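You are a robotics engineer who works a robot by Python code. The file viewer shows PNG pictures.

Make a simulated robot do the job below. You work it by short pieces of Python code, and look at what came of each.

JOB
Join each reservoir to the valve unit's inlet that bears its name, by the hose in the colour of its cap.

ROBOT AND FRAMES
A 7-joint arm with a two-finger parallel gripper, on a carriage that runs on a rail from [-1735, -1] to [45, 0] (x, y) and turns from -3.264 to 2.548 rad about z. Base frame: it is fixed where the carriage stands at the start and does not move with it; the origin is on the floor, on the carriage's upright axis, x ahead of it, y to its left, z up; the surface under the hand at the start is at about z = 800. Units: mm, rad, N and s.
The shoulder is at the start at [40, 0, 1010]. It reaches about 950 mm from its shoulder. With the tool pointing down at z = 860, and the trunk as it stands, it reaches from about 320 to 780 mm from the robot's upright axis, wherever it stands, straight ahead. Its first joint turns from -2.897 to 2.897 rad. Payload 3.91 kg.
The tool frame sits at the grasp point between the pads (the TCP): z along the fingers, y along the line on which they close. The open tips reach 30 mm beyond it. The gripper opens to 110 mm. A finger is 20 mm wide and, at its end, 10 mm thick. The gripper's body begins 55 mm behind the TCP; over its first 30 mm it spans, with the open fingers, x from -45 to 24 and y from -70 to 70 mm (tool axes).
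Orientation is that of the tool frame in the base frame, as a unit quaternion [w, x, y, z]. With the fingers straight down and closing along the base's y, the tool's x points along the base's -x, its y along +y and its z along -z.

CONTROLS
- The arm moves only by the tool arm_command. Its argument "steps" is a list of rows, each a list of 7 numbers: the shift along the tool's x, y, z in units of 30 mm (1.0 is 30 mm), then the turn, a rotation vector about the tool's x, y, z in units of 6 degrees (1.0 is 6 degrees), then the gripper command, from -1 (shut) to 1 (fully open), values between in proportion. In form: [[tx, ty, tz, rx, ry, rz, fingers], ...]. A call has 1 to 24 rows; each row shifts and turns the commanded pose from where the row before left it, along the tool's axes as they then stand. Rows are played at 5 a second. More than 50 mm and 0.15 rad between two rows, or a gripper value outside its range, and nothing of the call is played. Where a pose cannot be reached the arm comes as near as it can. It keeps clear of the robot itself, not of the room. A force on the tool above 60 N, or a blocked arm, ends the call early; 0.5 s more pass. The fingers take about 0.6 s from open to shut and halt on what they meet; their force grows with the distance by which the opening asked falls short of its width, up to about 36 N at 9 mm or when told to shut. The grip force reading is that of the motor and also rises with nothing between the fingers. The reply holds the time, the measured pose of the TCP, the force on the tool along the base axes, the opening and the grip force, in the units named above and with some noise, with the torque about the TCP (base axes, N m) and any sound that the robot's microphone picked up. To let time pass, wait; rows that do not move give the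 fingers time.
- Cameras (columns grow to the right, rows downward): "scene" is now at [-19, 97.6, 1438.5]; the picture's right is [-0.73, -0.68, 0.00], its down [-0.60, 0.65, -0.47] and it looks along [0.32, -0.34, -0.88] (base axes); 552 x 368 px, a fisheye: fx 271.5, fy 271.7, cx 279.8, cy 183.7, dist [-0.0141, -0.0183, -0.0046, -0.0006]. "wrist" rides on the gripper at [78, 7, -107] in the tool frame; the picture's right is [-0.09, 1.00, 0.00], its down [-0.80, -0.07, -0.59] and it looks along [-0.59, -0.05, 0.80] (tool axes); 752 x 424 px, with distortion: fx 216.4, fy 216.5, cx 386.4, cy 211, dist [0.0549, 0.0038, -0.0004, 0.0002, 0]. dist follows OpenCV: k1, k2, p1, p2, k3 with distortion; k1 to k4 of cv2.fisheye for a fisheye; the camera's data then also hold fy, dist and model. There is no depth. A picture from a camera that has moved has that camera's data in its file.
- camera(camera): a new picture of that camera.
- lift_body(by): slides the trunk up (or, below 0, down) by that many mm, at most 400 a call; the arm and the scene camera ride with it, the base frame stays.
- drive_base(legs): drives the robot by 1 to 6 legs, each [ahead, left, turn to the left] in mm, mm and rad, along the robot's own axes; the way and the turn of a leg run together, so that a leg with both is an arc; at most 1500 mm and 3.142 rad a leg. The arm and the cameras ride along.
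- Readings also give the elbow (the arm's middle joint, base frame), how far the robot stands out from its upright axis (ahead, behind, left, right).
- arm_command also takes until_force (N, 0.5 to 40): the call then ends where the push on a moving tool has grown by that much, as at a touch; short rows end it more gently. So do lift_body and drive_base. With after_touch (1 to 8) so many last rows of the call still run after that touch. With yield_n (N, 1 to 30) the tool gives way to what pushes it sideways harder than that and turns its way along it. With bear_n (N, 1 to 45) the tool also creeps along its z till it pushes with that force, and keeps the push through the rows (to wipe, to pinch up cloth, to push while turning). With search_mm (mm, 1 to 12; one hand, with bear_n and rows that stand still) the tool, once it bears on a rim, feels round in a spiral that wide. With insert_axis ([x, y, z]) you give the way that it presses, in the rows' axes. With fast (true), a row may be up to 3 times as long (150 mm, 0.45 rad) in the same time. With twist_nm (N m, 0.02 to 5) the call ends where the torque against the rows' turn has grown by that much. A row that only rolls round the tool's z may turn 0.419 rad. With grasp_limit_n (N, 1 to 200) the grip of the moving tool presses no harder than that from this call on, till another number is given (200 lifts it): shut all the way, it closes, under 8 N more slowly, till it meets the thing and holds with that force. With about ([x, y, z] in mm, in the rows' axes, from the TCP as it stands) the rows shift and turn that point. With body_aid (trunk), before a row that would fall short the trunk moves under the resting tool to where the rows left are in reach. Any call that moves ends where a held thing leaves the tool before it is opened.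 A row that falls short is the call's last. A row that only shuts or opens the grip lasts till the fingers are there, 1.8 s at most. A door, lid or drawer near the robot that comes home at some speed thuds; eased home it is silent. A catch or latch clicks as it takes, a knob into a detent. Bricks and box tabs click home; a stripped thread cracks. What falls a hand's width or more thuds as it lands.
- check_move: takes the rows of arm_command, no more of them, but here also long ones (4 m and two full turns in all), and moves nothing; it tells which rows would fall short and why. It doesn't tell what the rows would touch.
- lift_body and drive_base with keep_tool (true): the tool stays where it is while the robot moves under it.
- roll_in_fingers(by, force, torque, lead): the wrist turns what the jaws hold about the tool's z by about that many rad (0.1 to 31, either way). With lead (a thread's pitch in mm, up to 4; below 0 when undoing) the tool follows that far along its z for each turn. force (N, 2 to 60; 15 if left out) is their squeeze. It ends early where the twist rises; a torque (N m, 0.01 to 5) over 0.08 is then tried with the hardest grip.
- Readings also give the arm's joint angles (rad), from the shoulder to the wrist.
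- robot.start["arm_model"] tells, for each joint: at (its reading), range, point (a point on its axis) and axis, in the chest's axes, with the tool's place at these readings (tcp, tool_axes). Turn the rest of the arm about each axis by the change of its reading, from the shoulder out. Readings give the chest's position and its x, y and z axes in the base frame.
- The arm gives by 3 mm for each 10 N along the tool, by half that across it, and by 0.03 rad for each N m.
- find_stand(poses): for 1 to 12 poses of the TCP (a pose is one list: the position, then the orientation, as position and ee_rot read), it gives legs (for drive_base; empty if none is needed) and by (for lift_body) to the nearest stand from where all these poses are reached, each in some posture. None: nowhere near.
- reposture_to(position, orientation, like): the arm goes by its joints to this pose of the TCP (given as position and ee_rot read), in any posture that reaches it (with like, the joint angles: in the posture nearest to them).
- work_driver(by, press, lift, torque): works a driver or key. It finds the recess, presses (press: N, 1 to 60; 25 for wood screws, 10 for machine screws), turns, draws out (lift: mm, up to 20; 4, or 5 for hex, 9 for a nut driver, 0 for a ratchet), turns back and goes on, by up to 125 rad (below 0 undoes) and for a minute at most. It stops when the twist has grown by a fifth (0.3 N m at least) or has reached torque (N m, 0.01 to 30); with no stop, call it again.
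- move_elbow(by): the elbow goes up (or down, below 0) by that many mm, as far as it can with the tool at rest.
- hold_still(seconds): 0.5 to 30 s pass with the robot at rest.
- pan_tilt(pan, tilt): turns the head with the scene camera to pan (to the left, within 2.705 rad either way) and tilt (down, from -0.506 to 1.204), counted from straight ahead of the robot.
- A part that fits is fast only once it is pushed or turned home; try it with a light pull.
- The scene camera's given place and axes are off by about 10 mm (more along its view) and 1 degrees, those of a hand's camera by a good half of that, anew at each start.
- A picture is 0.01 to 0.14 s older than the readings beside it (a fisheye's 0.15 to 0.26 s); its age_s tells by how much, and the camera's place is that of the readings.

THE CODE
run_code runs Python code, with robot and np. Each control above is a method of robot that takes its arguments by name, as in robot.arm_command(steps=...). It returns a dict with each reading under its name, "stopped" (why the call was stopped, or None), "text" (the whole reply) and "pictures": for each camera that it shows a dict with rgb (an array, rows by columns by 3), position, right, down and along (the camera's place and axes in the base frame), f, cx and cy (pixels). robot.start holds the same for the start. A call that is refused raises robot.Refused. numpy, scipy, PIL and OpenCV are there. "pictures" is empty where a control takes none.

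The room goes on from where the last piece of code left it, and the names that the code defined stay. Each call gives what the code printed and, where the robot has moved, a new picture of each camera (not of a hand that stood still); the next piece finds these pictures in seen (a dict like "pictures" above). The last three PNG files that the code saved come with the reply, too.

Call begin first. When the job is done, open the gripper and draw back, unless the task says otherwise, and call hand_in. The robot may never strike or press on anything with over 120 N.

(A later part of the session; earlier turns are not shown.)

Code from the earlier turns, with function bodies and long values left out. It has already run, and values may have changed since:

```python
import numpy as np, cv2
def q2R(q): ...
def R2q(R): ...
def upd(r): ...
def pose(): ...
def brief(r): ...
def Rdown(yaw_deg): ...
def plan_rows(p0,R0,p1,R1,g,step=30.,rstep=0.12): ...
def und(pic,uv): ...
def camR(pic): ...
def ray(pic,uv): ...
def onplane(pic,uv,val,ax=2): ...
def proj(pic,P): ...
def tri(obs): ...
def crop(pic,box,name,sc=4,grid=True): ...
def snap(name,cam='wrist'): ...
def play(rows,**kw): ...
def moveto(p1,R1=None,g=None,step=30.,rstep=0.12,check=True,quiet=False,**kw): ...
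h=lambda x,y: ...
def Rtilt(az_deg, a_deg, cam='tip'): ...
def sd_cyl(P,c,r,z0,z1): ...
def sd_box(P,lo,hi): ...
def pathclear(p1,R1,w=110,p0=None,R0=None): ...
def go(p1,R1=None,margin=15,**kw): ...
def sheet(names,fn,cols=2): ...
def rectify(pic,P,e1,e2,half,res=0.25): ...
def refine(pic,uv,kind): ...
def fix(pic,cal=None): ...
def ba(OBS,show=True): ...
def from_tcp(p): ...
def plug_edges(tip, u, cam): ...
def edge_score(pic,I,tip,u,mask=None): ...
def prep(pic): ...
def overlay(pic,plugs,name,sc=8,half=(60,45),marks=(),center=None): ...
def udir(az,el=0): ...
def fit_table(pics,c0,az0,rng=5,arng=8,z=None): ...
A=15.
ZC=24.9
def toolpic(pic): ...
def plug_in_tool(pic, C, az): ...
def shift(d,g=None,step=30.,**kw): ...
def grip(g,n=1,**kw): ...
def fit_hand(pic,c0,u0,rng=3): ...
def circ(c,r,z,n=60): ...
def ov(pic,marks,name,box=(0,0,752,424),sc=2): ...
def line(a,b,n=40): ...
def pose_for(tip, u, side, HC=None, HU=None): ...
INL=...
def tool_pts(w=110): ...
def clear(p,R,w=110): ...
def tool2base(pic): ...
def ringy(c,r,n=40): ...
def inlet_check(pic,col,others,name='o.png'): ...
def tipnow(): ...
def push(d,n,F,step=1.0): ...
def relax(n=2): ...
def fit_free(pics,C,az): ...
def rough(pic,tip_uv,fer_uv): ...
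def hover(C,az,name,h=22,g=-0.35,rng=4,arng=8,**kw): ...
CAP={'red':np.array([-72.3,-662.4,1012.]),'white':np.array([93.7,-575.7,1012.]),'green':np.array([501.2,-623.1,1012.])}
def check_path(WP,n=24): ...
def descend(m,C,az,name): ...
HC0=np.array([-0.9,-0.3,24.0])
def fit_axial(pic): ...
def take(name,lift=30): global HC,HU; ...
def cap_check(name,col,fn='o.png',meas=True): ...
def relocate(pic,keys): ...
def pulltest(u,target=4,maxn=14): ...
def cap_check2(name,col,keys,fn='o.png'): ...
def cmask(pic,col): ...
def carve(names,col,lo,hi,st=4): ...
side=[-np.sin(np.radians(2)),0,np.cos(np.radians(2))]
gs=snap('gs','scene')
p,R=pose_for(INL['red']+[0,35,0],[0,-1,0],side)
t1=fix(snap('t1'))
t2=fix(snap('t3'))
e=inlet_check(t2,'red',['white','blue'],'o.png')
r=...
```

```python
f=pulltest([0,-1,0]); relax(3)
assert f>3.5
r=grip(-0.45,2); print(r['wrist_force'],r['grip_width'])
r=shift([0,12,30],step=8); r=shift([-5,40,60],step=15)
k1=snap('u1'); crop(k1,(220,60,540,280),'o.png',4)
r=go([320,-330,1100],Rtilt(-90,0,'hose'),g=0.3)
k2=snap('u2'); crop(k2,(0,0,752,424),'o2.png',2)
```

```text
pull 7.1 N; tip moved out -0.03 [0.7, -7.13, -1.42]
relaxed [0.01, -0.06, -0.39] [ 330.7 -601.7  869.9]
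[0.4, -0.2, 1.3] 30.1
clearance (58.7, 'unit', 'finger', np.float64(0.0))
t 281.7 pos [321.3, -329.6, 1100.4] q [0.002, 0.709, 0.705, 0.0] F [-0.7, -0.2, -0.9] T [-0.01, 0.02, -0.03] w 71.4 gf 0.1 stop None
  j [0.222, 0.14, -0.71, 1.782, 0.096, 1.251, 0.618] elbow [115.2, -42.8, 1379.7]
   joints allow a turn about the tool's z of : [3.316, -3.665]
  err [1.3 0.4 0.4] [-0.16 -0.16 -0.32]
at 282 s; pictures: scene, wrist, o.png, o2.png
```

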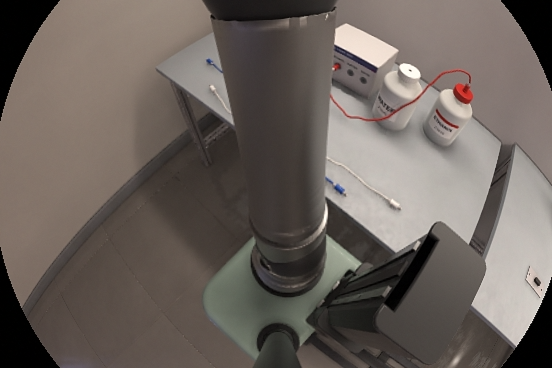

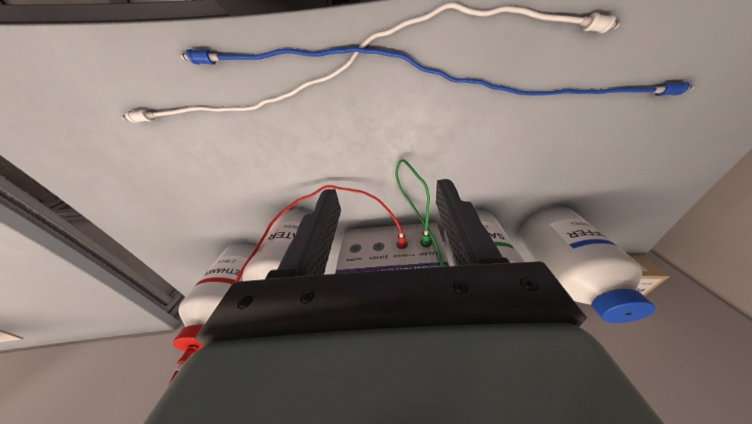

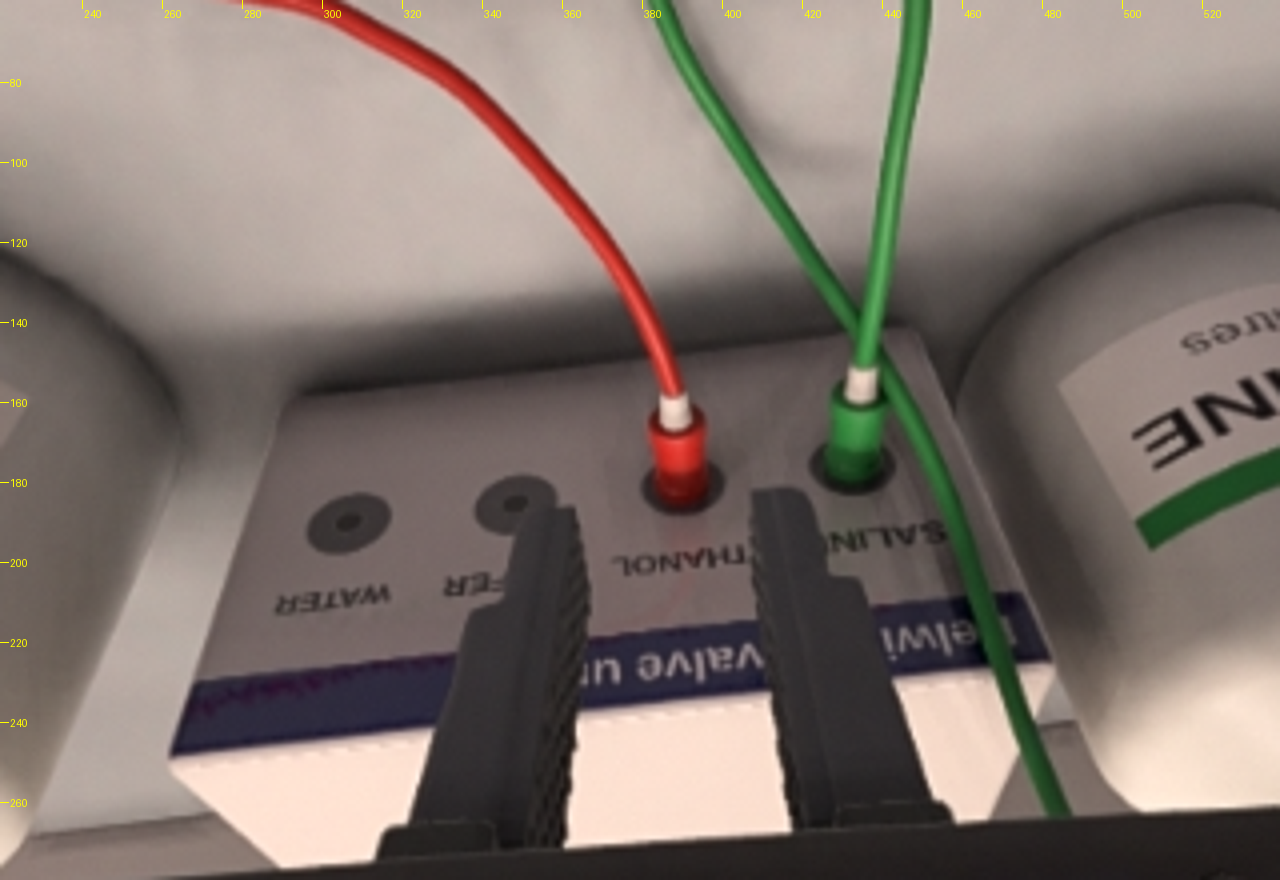

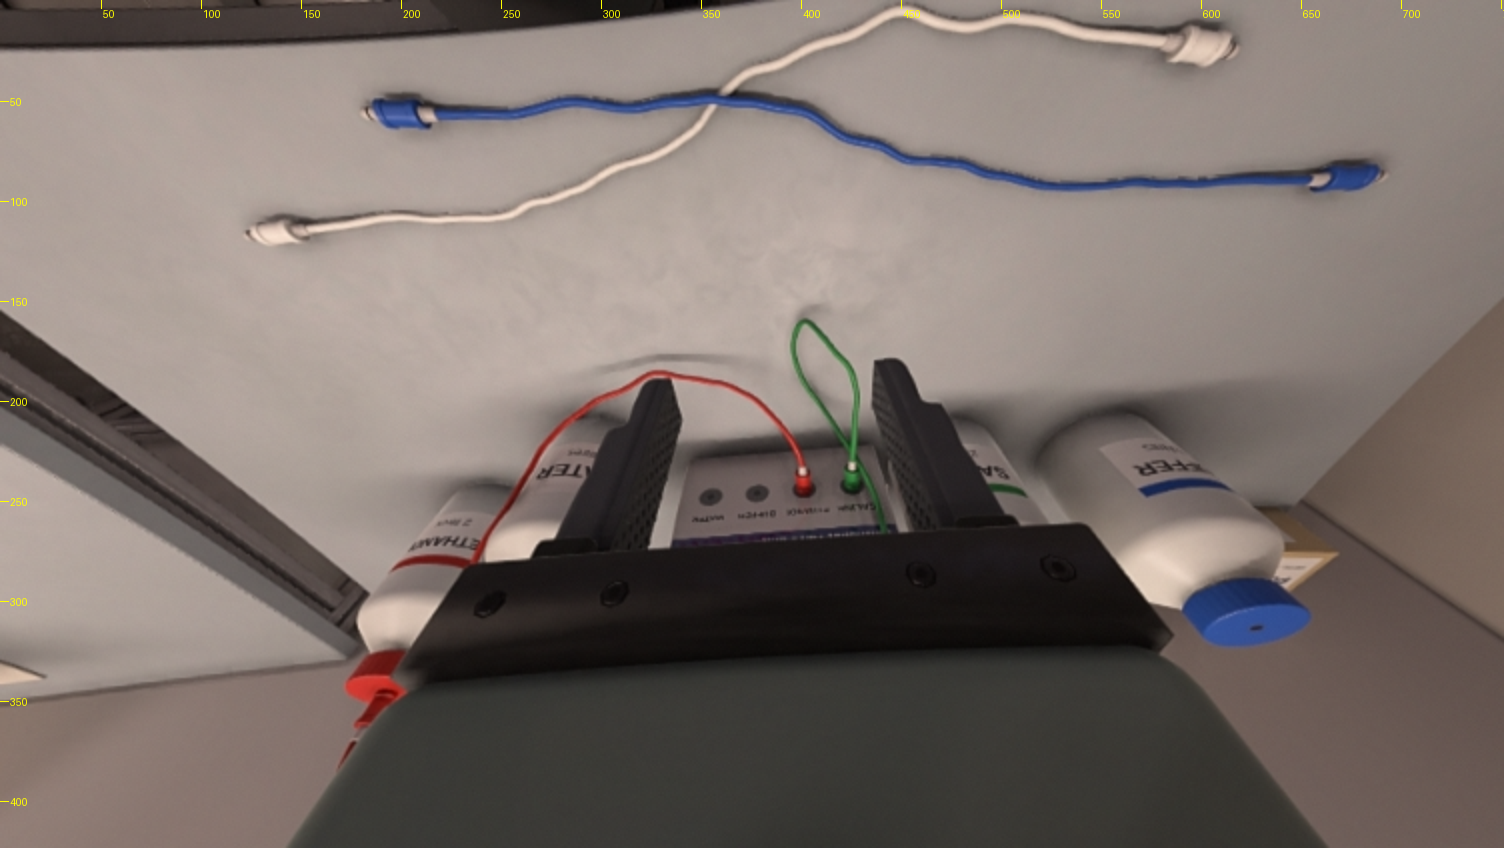

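```python
U2=fix(k2)
Cb,ab=rough(U2,(180.5,56.5),(217.5,57.5)); Cf,af=rough(U2,(694,86),(655,90)); Cw,aw=rough(U2,(122,117.5),(154,114.5)); Cw2,aw2=rough(U2,(619,24),(583,20))
print(Cb,ab,Cf,af,Cw,aw,Cw2,aw2)
def P7(p,R): return [float(v) for v in p]+R2q(R)
def gp(C,az,h=0): Rg=Rtilt(az,A,'hose'); return C-ZC*Rg[:,2]+[0,0,h],Rg
print(robot.find_stand(poses=[P7(*gp(Cb,ab)),P7(*gp(Cb,ab,80)),P7(*pose_for(INL['blue'],[0,-1,0],[0,0,1]))])['text'])
print(robot.find_stand(poses=[P7(*gp(Cf,af)),P7(*gp(Cf,af,60))])['text'])
for phi in(90,100,110): print(phi,robot.find_stand(poses=[P7(*pose_for(CAP['blue']+[0,0,30],[0,0,-1],udir(phi))),P7(*pose_for(CAP['blue']+[0,0,-15],[0,0,-1],udir(phi)))])['text'])
```

```text
len 49.2
len 49.5
len 49.9
len 48.7
[  67.82133663 -240.20159086  808.7       ] 175.96795770365827 [ 759.5864476  -355.56060372  808.7       ] -3.4725198891669224 [ -72.75910279 -307.95464601  808.7       ] -177.95851527545446 [ 616.15138893 -259.21535902  808.7       ] -13.47755987792038
legs: []
by: -100.0
legs: [[49.8, 0.0, 0.0], [0.0, 0.0, -0.262]]
by: 0.0
90 legs: None
by: None
100 legs: [[49.8, 0.0, 0.0]]
by: 100.0
110 legs: [[49.8, 0.0, 0.0]]
by: 100.0
at 282 s; pictures: scene, wrist
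```

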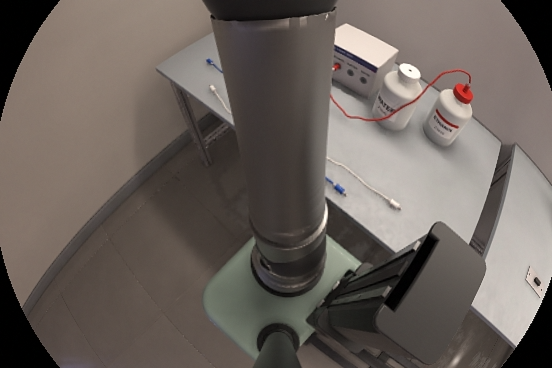

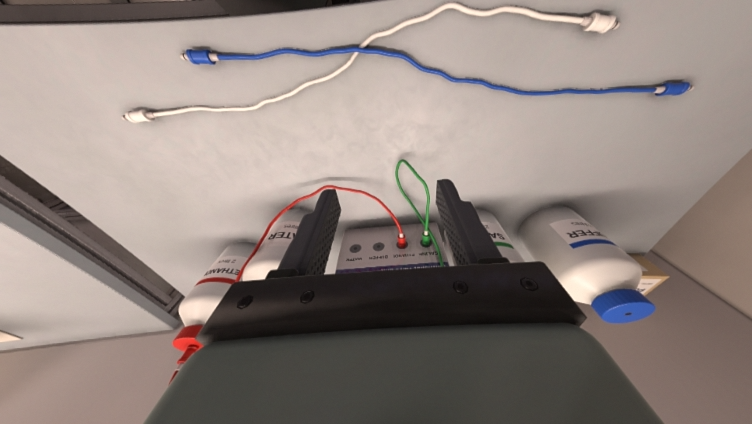

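```python
r=upd(robot.drive_base(legs=[[-160,0,0]])); print(r['text'])
r=go([130,-290,980],Rtilt(215,10,'hose'),step=20,rstep=0.1,g=-0.35)
m,C,az=hover(Cb,ab,'v1',h=30,rng=6,step=15,rstep=0.08)
```

```text
clock: 283.3
position: [159.5, -330.7, 1099.5]
ee_rot: [0.002, 0.71, 0.705, 0.001]
wrist_force: [0.3, 0.8, -0.1]
ft_torque: [-0.01, 0.0, -0.03]
grip_width: 71.4
grasp_force: 0.0
joint angles: [0.222, 0.14, -0.71, 1.782, 0.098, 1.251, 0.618]
elbow: [-46.4, -43.2, 1380.6]
trunk travel left (down, up): [-454.0, 136.0]
robot x, y, heading: [-155.7, 1.7, -0.002]
stands out: [415.0, 1785.0, 227.0, 384.0]
chest position: [-160.8, 0.2, 1007.7]
chest axes: [[1.0, -0.0015, 0.0001], [0.0015, 1.0, 0.0], [-0.0001, 0.0, 1.0]]
head pan, tilt: [-0.824, 1.082]
clearance (148.4, 'table', 'finger', np.float64(1.0))
t 285.8 pos [131.2, -289.0, 979.9] q [0.025, 0.95, 0.301, -0.082] F [0.2, 0.1, -1.0] T [-0.01, 0.02, 0.02] w 35.4 gf 0.1 stop None
  j [0.049, 0.175, -0.777, 2.129, -0.065, 0.913, 1.747] elbow [-28.0, -31.0, 1376.5]
   joints allow a turn about the tool's z of : [2.443, -4.887]
  err [ 1.2  1.  -0.1] [ 0.18 -0.08  0.15]
clearance (30.9, 'table', 'finger', np.float64(1.0))
t 288.9 pos [74.5, -240.6, 863.3] q [0.0, 0.991, -0.034, -0.132] F [0.2, 0.3, -0.6] T [0.0, -0.01, 0.02] w 35.4 gf 0.0 stop None
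  j [0.045, 0.407, -0.819, 2.363, 0.161, 0.686, 2.227] elbow [50.4, -33.0, 1346.4]
   joints allow a turn about the tool's z of : [1.745, -6.283]
  err [0.3 0.1 0.5] [-0.5   0.19  0.17]
plug [  68.7 -238.5  808.7] 176.4 -6.14
at 289 s; pictures: scene, wrist, o.png
```

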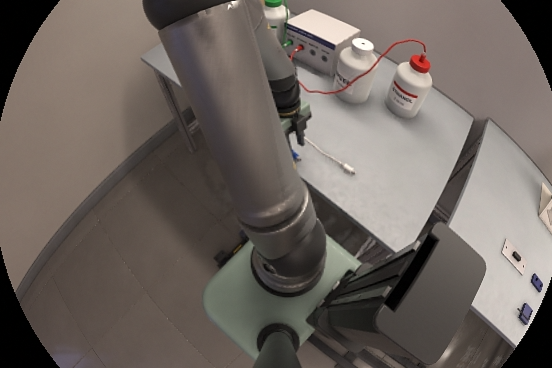

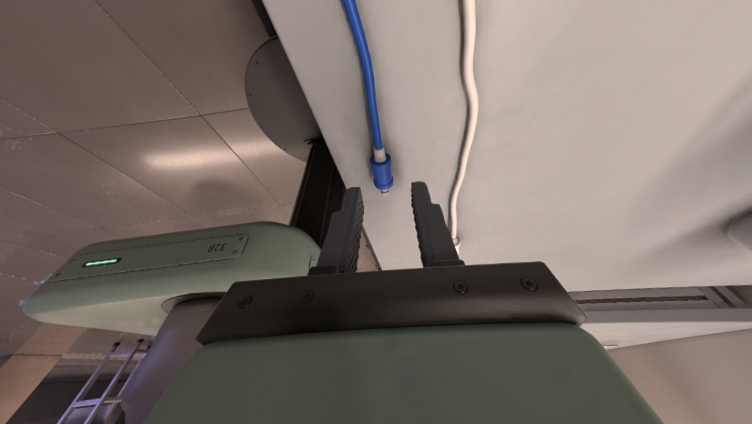

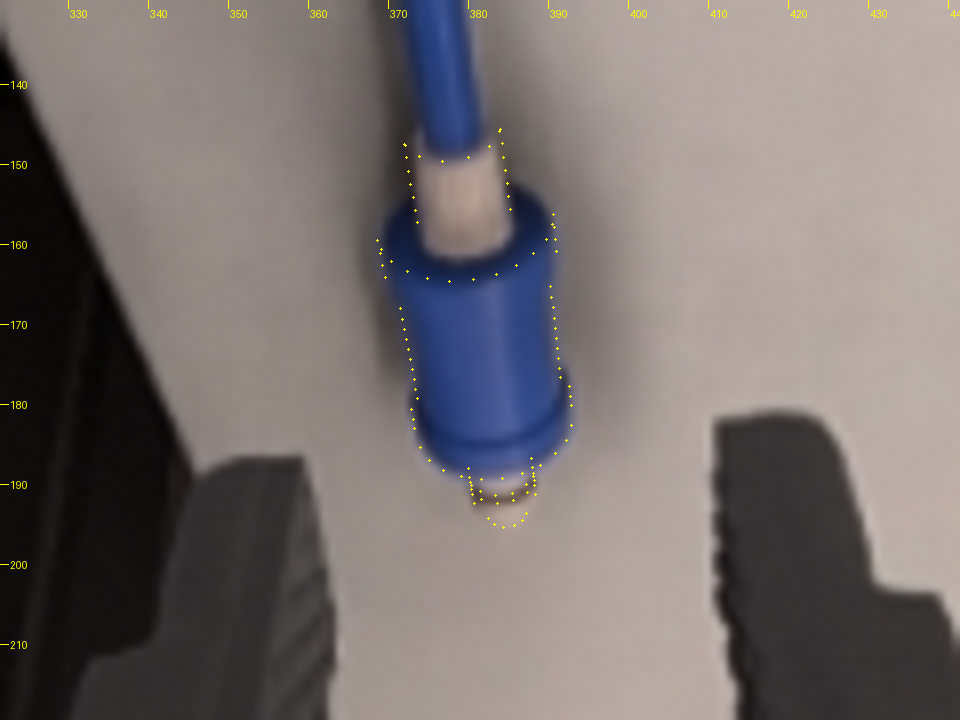

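```python
m,C,az=hover(C,az,'v2',h=15,rng=2.5,arng=4,step=8,rstep=0.02,quiet=True)
ct,ut=descend(m,C,az,'v3')
assert abs(ct[0]+0.5)<1.8 and abs(ct[1])<2.5 and abs(ct[2]-24.0)<1.8 and abs(ut[1])<0.05
take('v4',lift=40)
```

```text
plug [  67.1 -238.3  808.7] 176.2 -6.08
STOPPED stopped in row 8: the force on the tool changed by as much as was asked; the commanded pose now lies on the row's line, as far along as the tool got
[75.3, -237.7, 832.6] [0.3, 0.0, -0.7]
plug [  68.9 -237.3  808.7] 176.3 in tool [-0.3  0.1 23.8] [-0.965  0.004  0.263]
w 15.2 35.4 [-0.6, -0.5, 0.2]
axial -0.4 5.36
HC [-0.5 -0.3 23.9] w 15.2
at 296 s; pictures: scene, wrist, o.png
```

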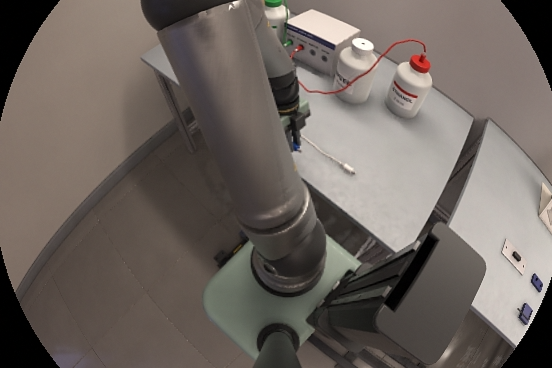

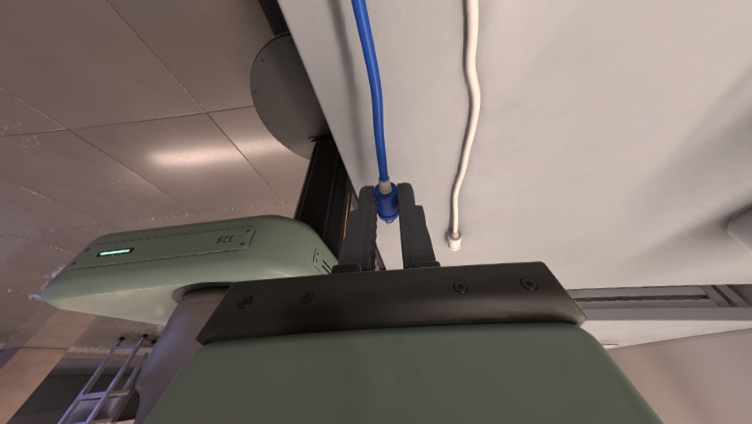

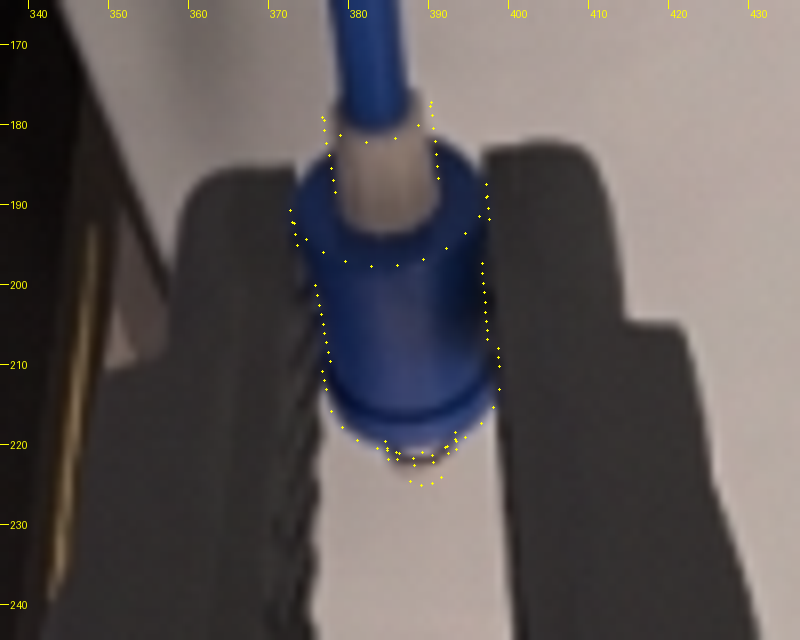

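```python
r=go([70,-330,1000],Rtilt(205,A,'hose'),step=12,rstep=0.05,quiet=True)
r=go([190,-430,1000],Rtilt(245,A,'hose'),step=12,rstep=0.05,quiet=True)
gs=snap('gs','scene'); crop(gs,(130,0,450,200),'s.png',4)
p,R=pose_for(INL['blue']+[0,45,45],[0,-1,0],[0,0,1]); r=go(p,R,step=10,rstep=0.05,quiet=True)
p,R=pose_for(INL['blue']+[0,30,0],[0,-1,0],[0,0,1]); r=go(p,R,step=5,until_force=4)
t1=fix(snap('w1')); e=inlet_check(t1,'blue',['white','blue'],'o.png')
```

```text
clearance (36.8, 'unit', 'body', np.float64(1.0))
t 308.1 pos [280.3, -525.3, 892.1] q [0.091, 0.699, 0.703, -0.09] F [0.1, -0.4, 0.7] T [0.01, -0.03, -0.01] w 15.2 gf 36.4 stop None
  j [0.628, 0.82, -0.396, 1.349, 0.173, 0.815, 0.579] elbow [114.6, -189.9, 1241.5]
   joints allow a turn about the tool's z of : [2.793, -4.189]
  err [ 0.6  0.1 -0.2] [ 0.09 -0.04  0.33]
white [-0.9  0.  -0.1] 13.3
blue [-0.7  0.  -0. ] 13.4
tip - inlet (picture) [ 0.6 29.8 -0.8] axis [ 0.006 -1.    -0.002]
at 308 s; pictures: scene, wrist, s.png, o.png
```

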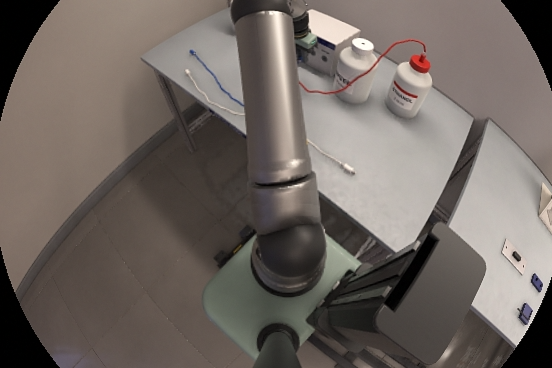

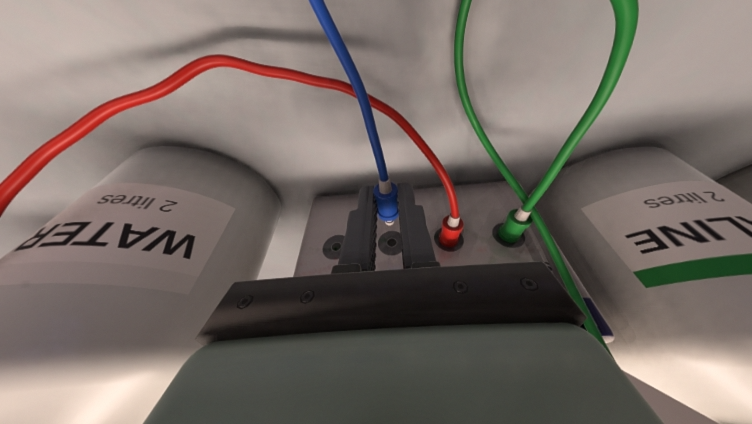

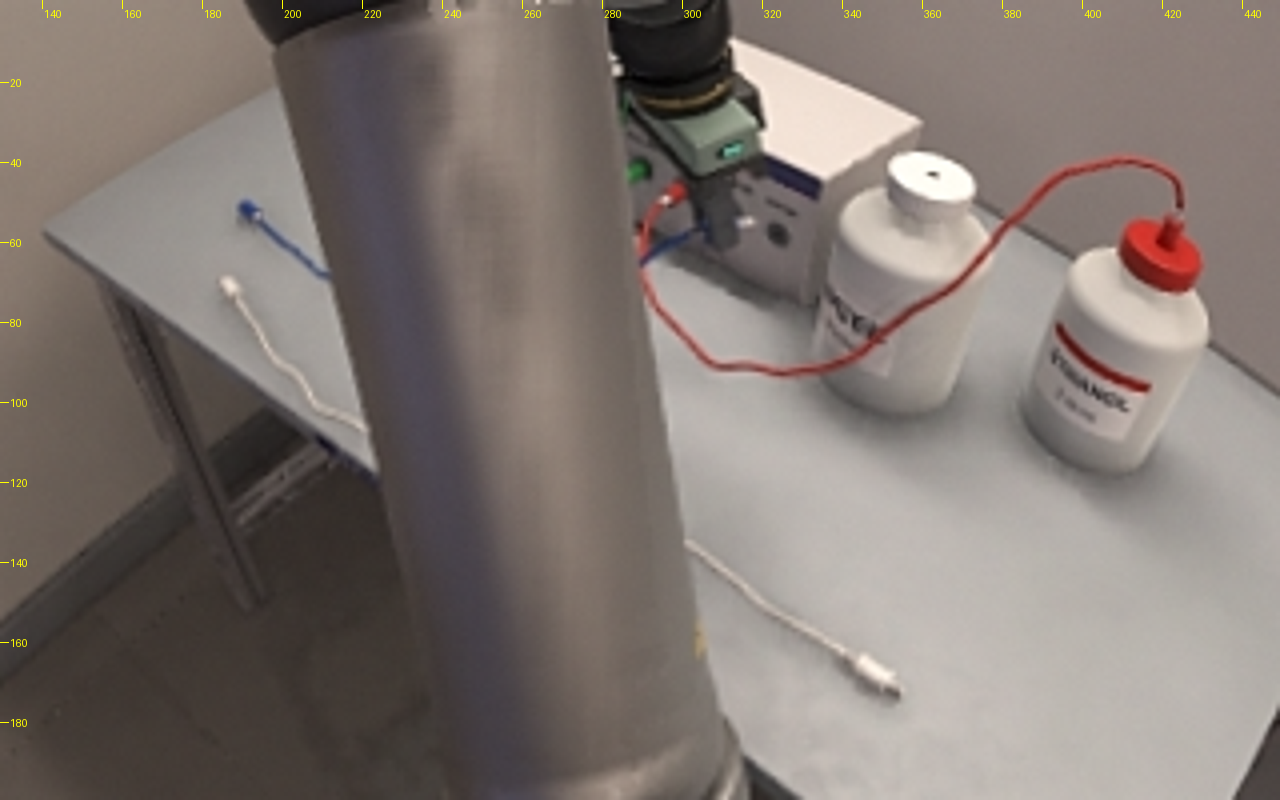

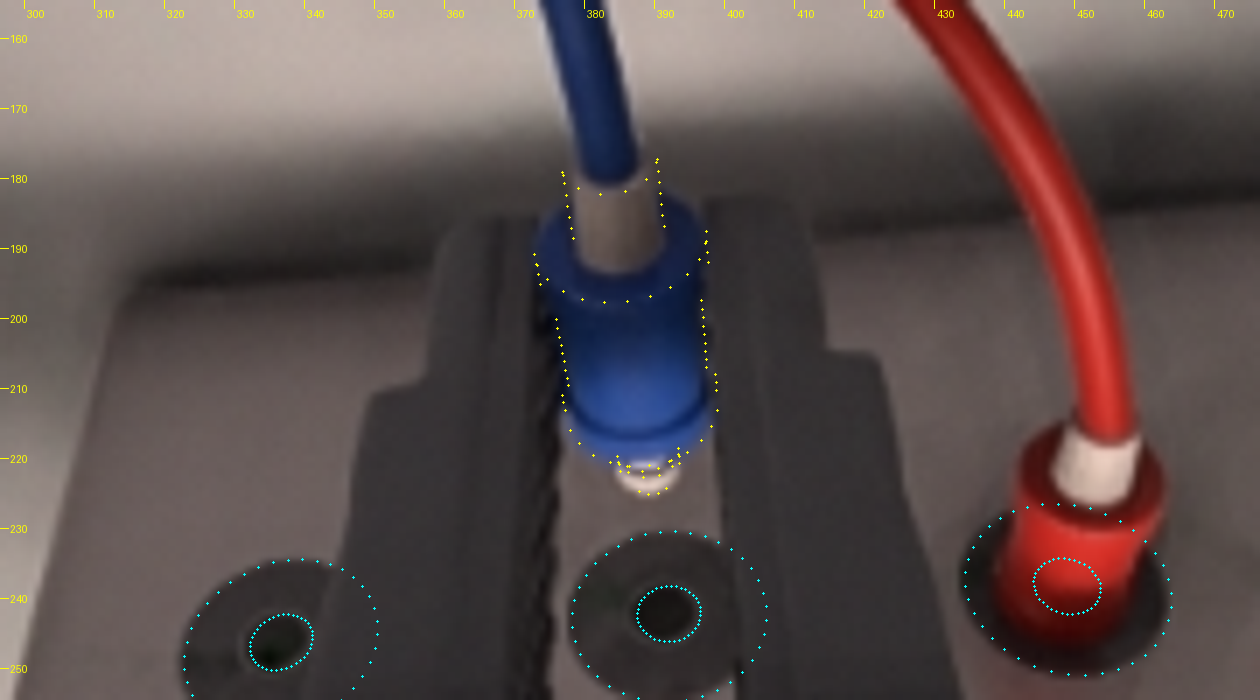

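```python
r=shift([-e[0],-(e[1]-14),-(e[2]-0.3)],step=5,until_force=5)
t2=fix(snap('w2')); e=inlet_check(t2,'blue',['white'],'o.png')
r=shift([-e[0],-(e[1]-4),-(e[2]-0.3)],step=3,until_force=5)
t2=fix(snap('w3')); e=inlet_check(t2,'blue',['white'],'o.png')
```

```text
white [ 0.5  0.  -0.5] 13.4
tip - inlet (picture) [-0.4 14.5  1.2] axis [ 0.005 -1.    -0.003]
white [-0.3  0.   0.5] 13.5
tip - inlet (picture) [ 1.   4.2 -0.1] axis [ 0.005 -1.    -0.002]
at 311 s; pictures: scene, wrist, o.png
```

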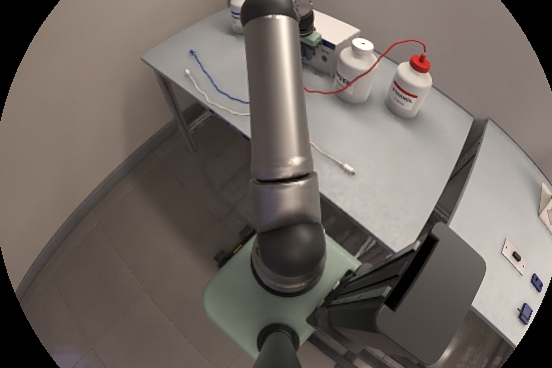

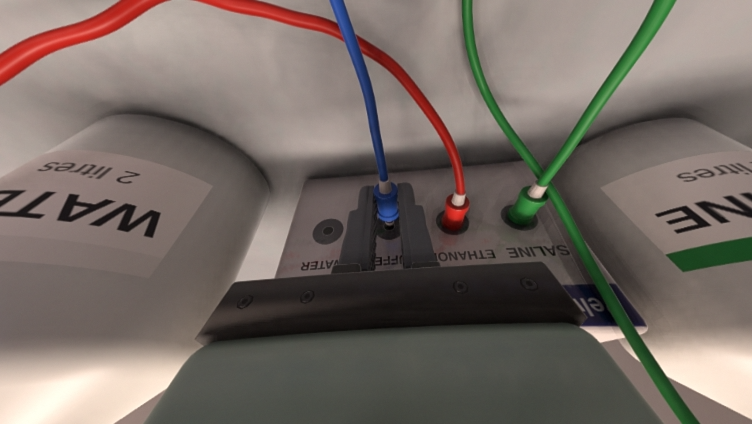

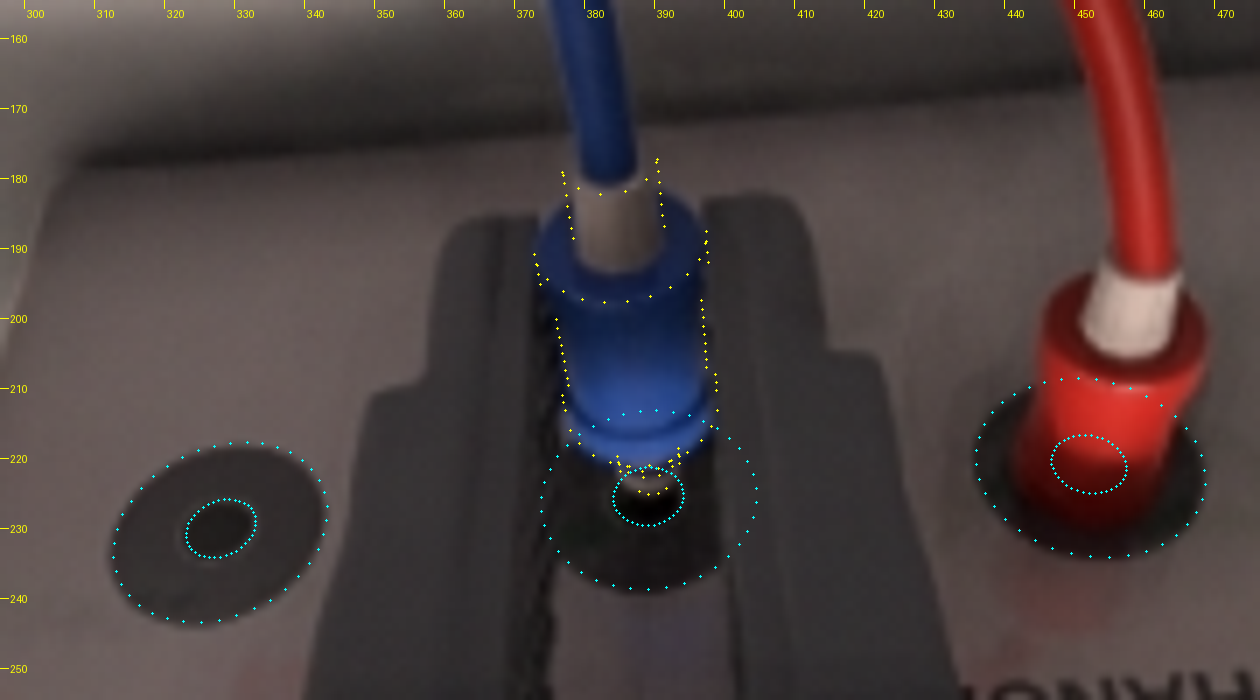

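```python
r=shift([-0.8,-2,0.2],step=1.2)
r=push([0,-1,0.0],12,14)
if 'snap' not in r['text'] and tipnow()[1]<-593.5: r=push([0,-1,0],8,14)
```

```text
tip [ 279.5 -598.4  869.8] F [-0.8, 6.9, 2.1] mean [-0.41, 7.01, 2.38] T [0.09, 0.0, -0.01] w 15.2 []
tip [ 280.6 -604.3  870.3] F [-2.7, 12.9, 3.2] mean [-3.38, 12.66, 3.63] T [0.11, 0.07, -0.09] w 15.2 ['heard: snap']
at 317 s; pictures: scene, wrist
```

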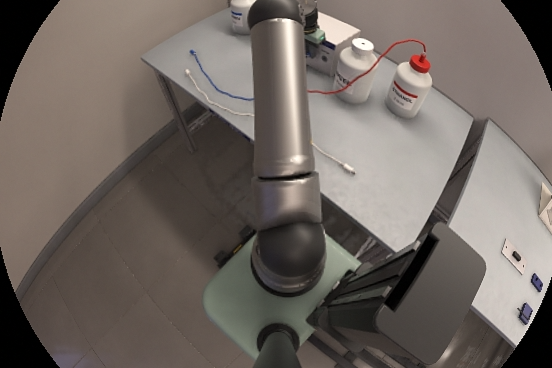

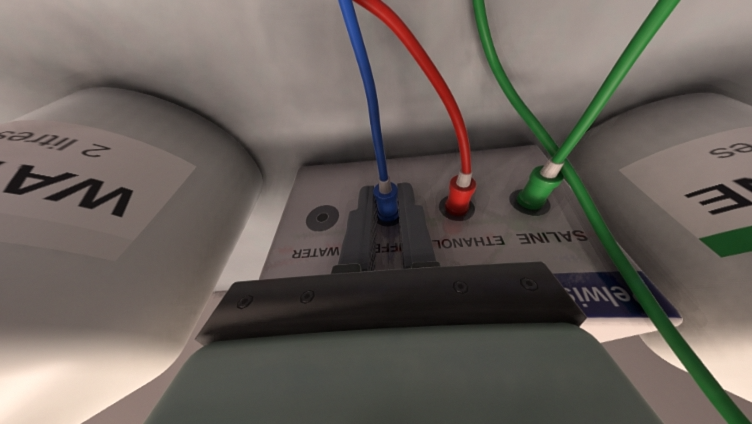

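```python
f=pulltest([0,-1,0]); relax(3)
assert f>3.5
r=grip(-0.45,2); print(r['wrist_force'],r['grip_width'])
r=shift([0,12,30],step=8); r=shift([0,40,60],step=15)
k1=snap('x1'); crop(k1,(220,60,540,280),'o.png',4)
r=go([300,-320,1080],Rtilt(-80,0,'hose'),g=0.3,quiet=True)
r=upd(robot.drive_base(legs=[[203,0,0]])); print(r['text'])
k2=snap('x2'); crop(k2,(0,0,752,424),'o2.png',2)
```

```text
pull 5.2 N; tip moved out -0.03 [2.88, -5.21, 1.7]
relaxed [-0.53, -0.32, -0.35] [ 280.4 -604.4  870.5]
[0.1, 0.2, -0.4] 30.0
clock: 332.1
position: [500.6, -320.6, 1081.5]
ee_rot: [0.002, 0.644, 0.765, 0.002]
wrist_force: [0.7, 0.6, 0.1]
ft_torque: [-0.02, -0.01, 0.01]
grip_width: 71.9
grasp_force: 0.1
joint angles: [0.393, 0.384, -0.346, 1.489, 0.136, 1.29, 0.642]
elbow: [237.1, -78.1, 1350.1]
trunk travel left (down, up): [-454.0, 136.0]
robot x, y, heading: [39.0, -5.6, -0.007]
stands out: [520.0, 1984.0, 227.0, 374.0]
chest position: [39.3, 0.1, 1008.8]
chest axes: [[1.0, -0.0015, -0.0001], [0.0015, 1.0, 0.0], [0.0001, 0.0, 1.0]]
head pan, tilt: [-0.824, 1.082]
at 332 s; pictures: scene, wrist, o.png, o2.png
```

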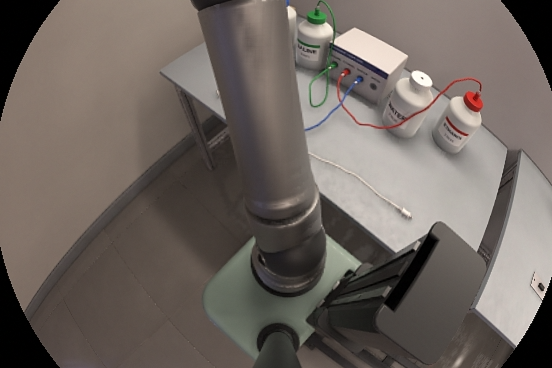

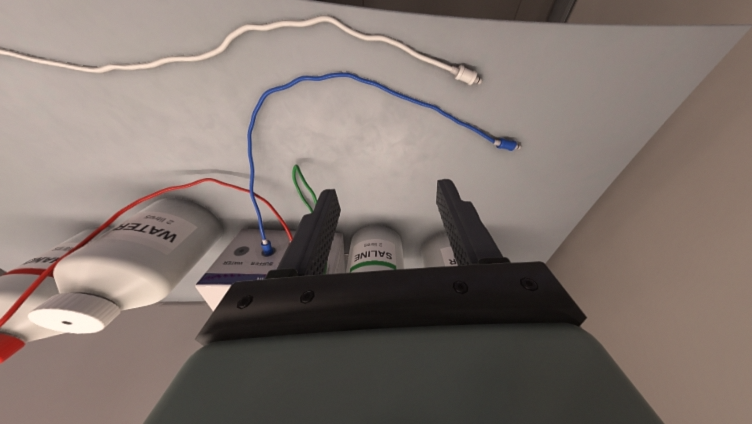

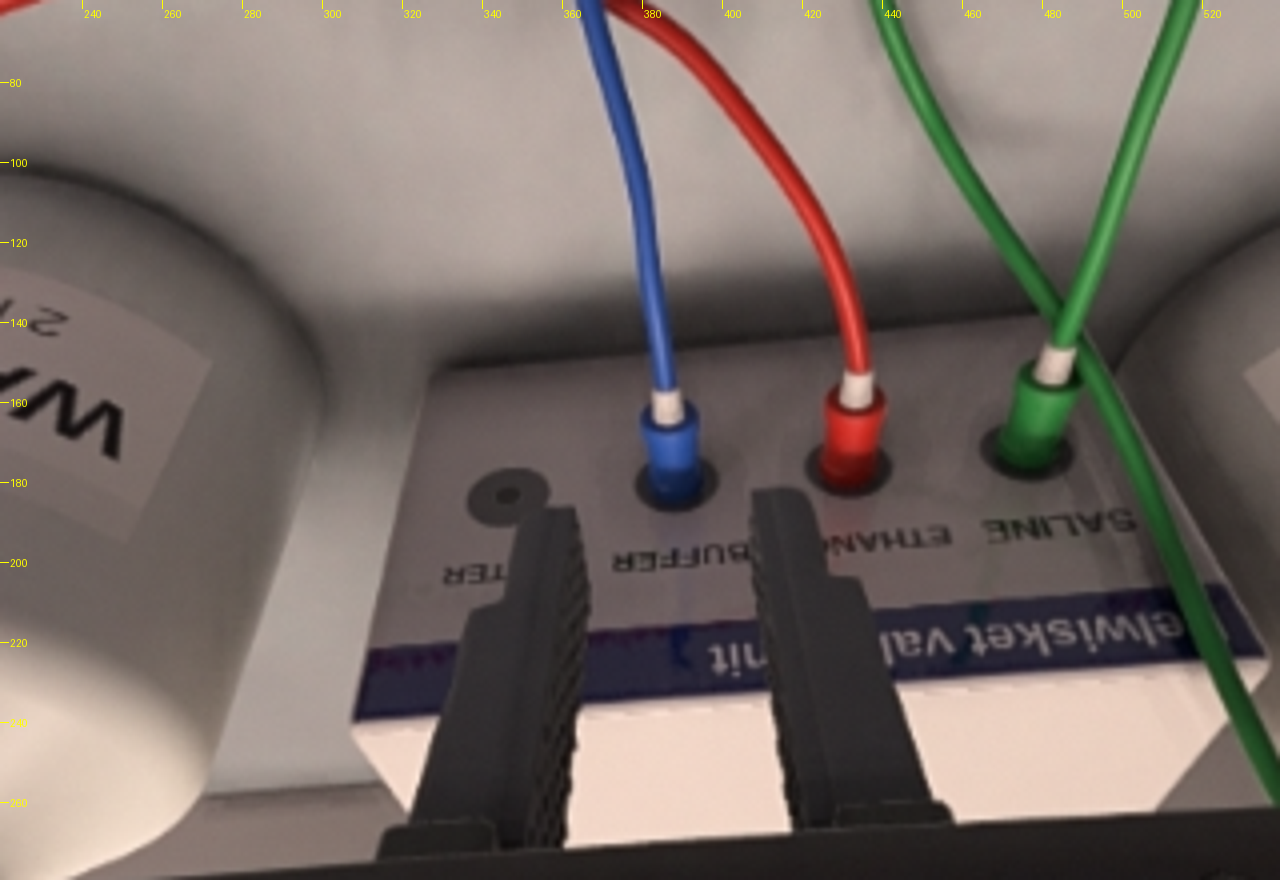

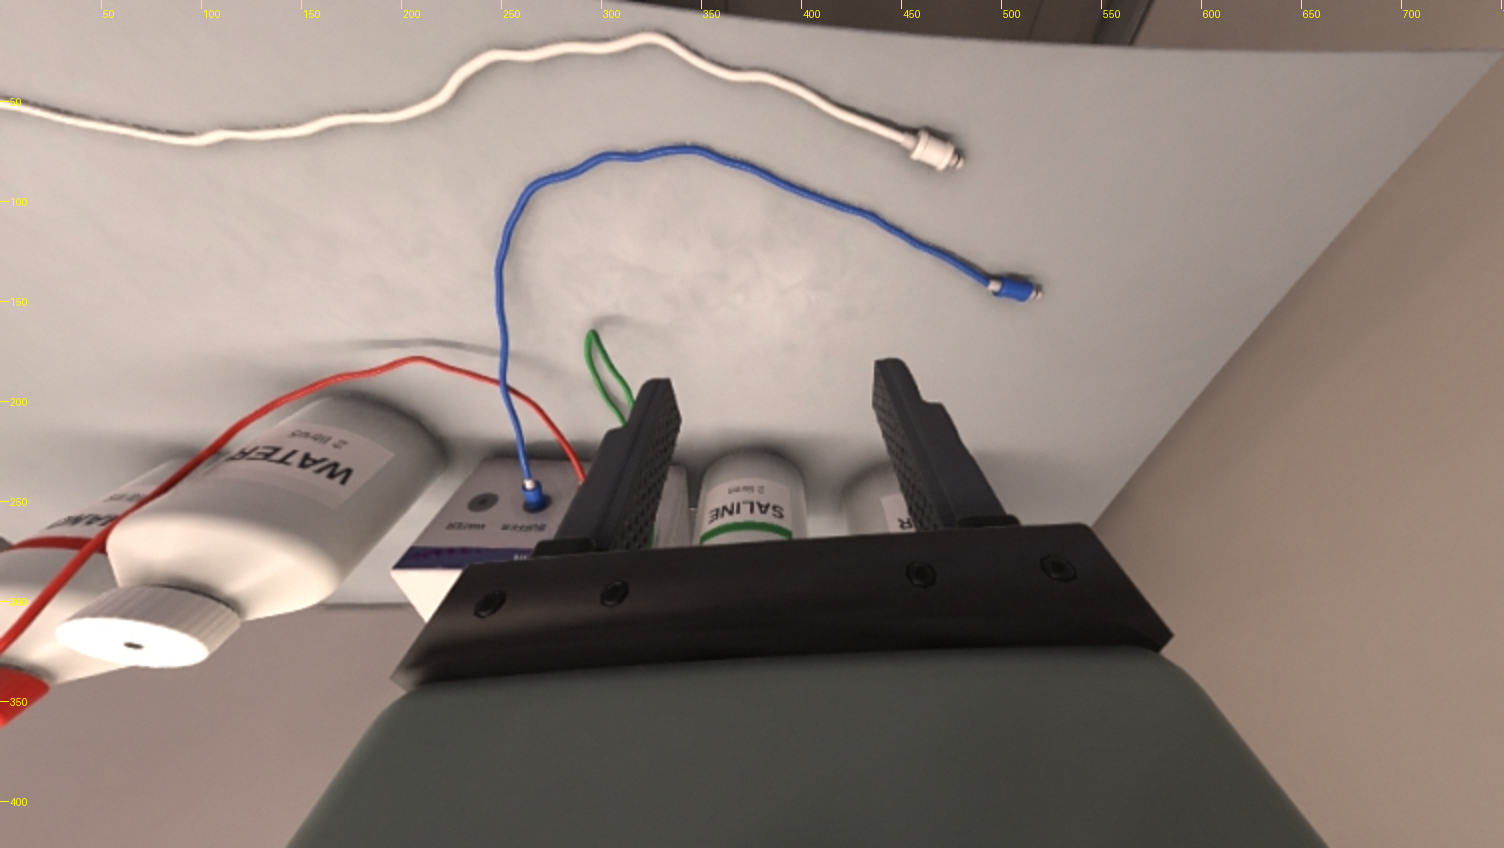

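```python
C,az=rough(fix(k2),(521.5,146),(494,142)); print(C,az)
r=go([640,-340,930],Rtilt(-30,15,'hose'),step=20,rstep=0.1,g=-0.35)
m,C,az=hover(C,az,'y1',h=30,rng=6,step=15,rstep=0.08)
HC=HC0.copy()
for phi in(95,105,115):
    WP=[([600,-350,980],Rtilt(az+35,10,'hose')),pose_for([540,-400,1010],udir(70,-45),[0,0,1]),pose_for([610,-520,1050],udir(phi,-80),udir(phi)),pose_for(CAP['blue']+[0,0,35],[0,0,-1],udir(phi)),pose_for(CAP['blue']+[0,0,-20],[0,0,-1],udir(phi))]
    print(phi,check_path(WP))
```

```text
len 50.4
[ 715.82055358 -353.85179656  808.7       ] -4.91447471220961
clearance (98.1, 'table', 'finger', np.float64(1.0))
t 334.8 pos [639.3, -339.3, 929.0] q [0.127, 0.255, 0.958, -0.033] F [-0.5, -0.1, 0.4] T [0.03, -0.04, -0.02] w 35.6 gf 0.0 stop None
  j [0.48, 0.695, -0.101, 1.412, 0.105, 0.775, -0.096] elbow [320.0, -132.1, 1275.7]
   joints allow a turn about the tool's z of : [3.665, -3.491]
  err [-0.7  0.7 -1. ] [ 0.04 -0.11  0.2 ]
clearance (30.9, 'table', 'finger', np.float64(1.0))
t 336.6 pos [710.4, -352.2, 862.5] q [0.128, 0.041, 0.991, -0.009] F [0.4, 0.3, 0.3] T [-0.04, -0.01, -0.02] w 35.6 gf 0.1 stop None
  j [0.571, 0.977, 0.065, 1.065, 0.072, 0.866, -0.499] elbow [363.7, -179.7, 1189.5]
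   joints allow a turn about the tool's z of : [3.84, -2.967]
  err [ 1.   1.1 -0.3] [-0.4   0.3   0.12]
plug [ 714.4 -354.6  808.7] -7.9 -5.75
95 every row is in reach
105 every row is in reach
115 every row is in reach
at 337 s; pictures: scene, wrist, o.png
```

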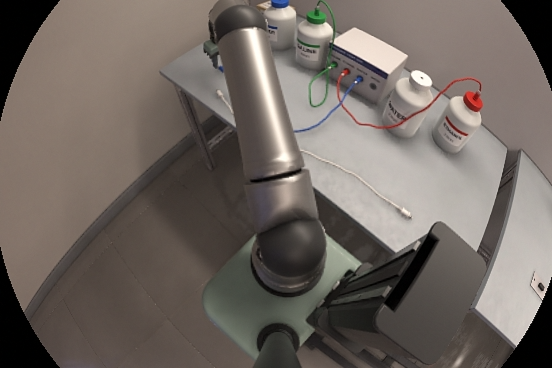

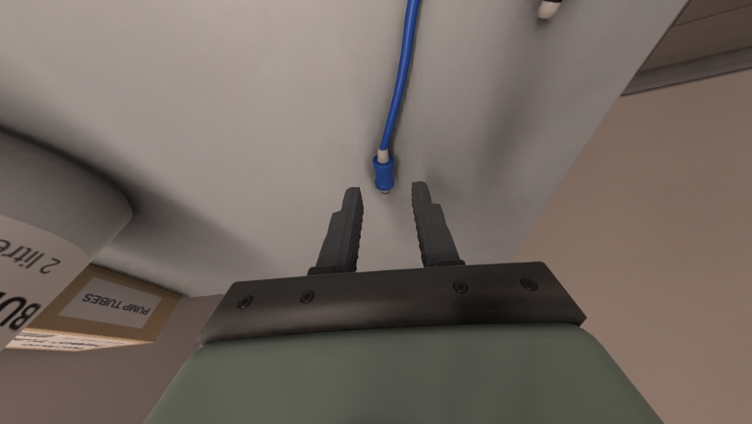

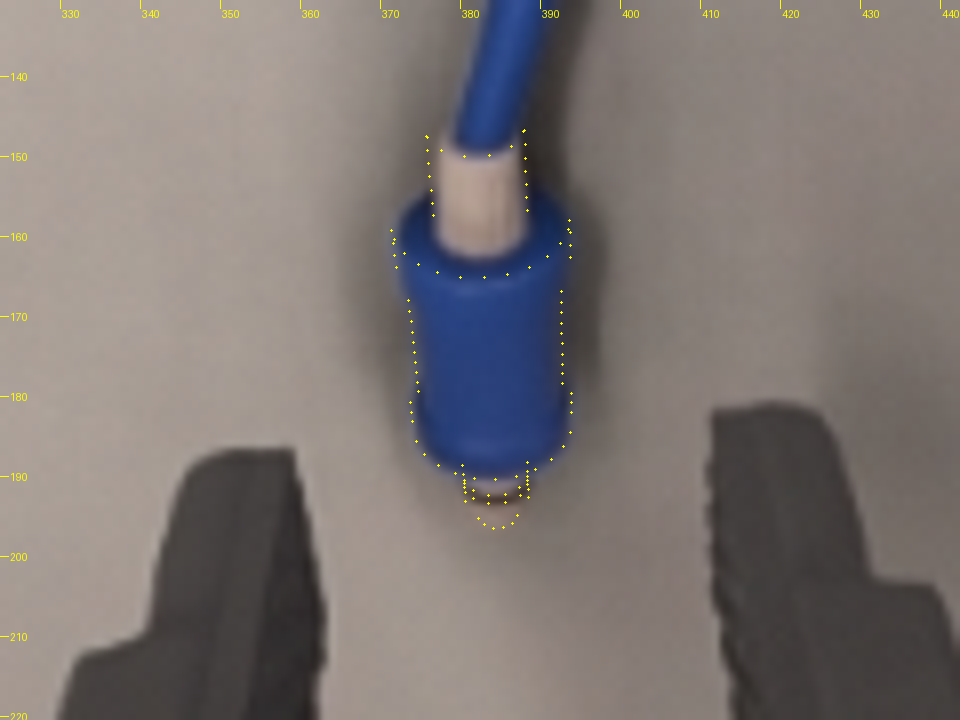

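```python
m,C,az=hover(C,az,'y2',h=15,rng=2.5,arng=4,step=8,rstep=0.02,quiet=True)
ct,ut=descend(m,C,az,'y3')
assert abs(ct[0]+0.5)<1.8 and abs(ct[1])<2.5 and abs(ct[2]-24.0)<1.8 and abs(ut[1])<0.05
take('y4',lift=40)
```

```text
plug [ 714.2 -354.5  808.7] -8.2 -5.77
STOPPED stopped in row 7: the force on the tool changed by as much as was asked; the commanded pose now lies on the row's line, as far along as the tool got
[707.6, -355.4, 830.5] [-0.1, 0.1, 0.0]
plug [ 713.6 -354.6  808.7] -8.0 in tool [ 0.   0.4 24.2] [-0.966 -0.001  0.257]
w 14.9 35.9 [-0.1, -0.3, -0.1]
axial 1.2 5.19
HC [-2.1 -0.3 24.3] w 14.9
at 343 s; pictures: scene, wrist, o.png
```

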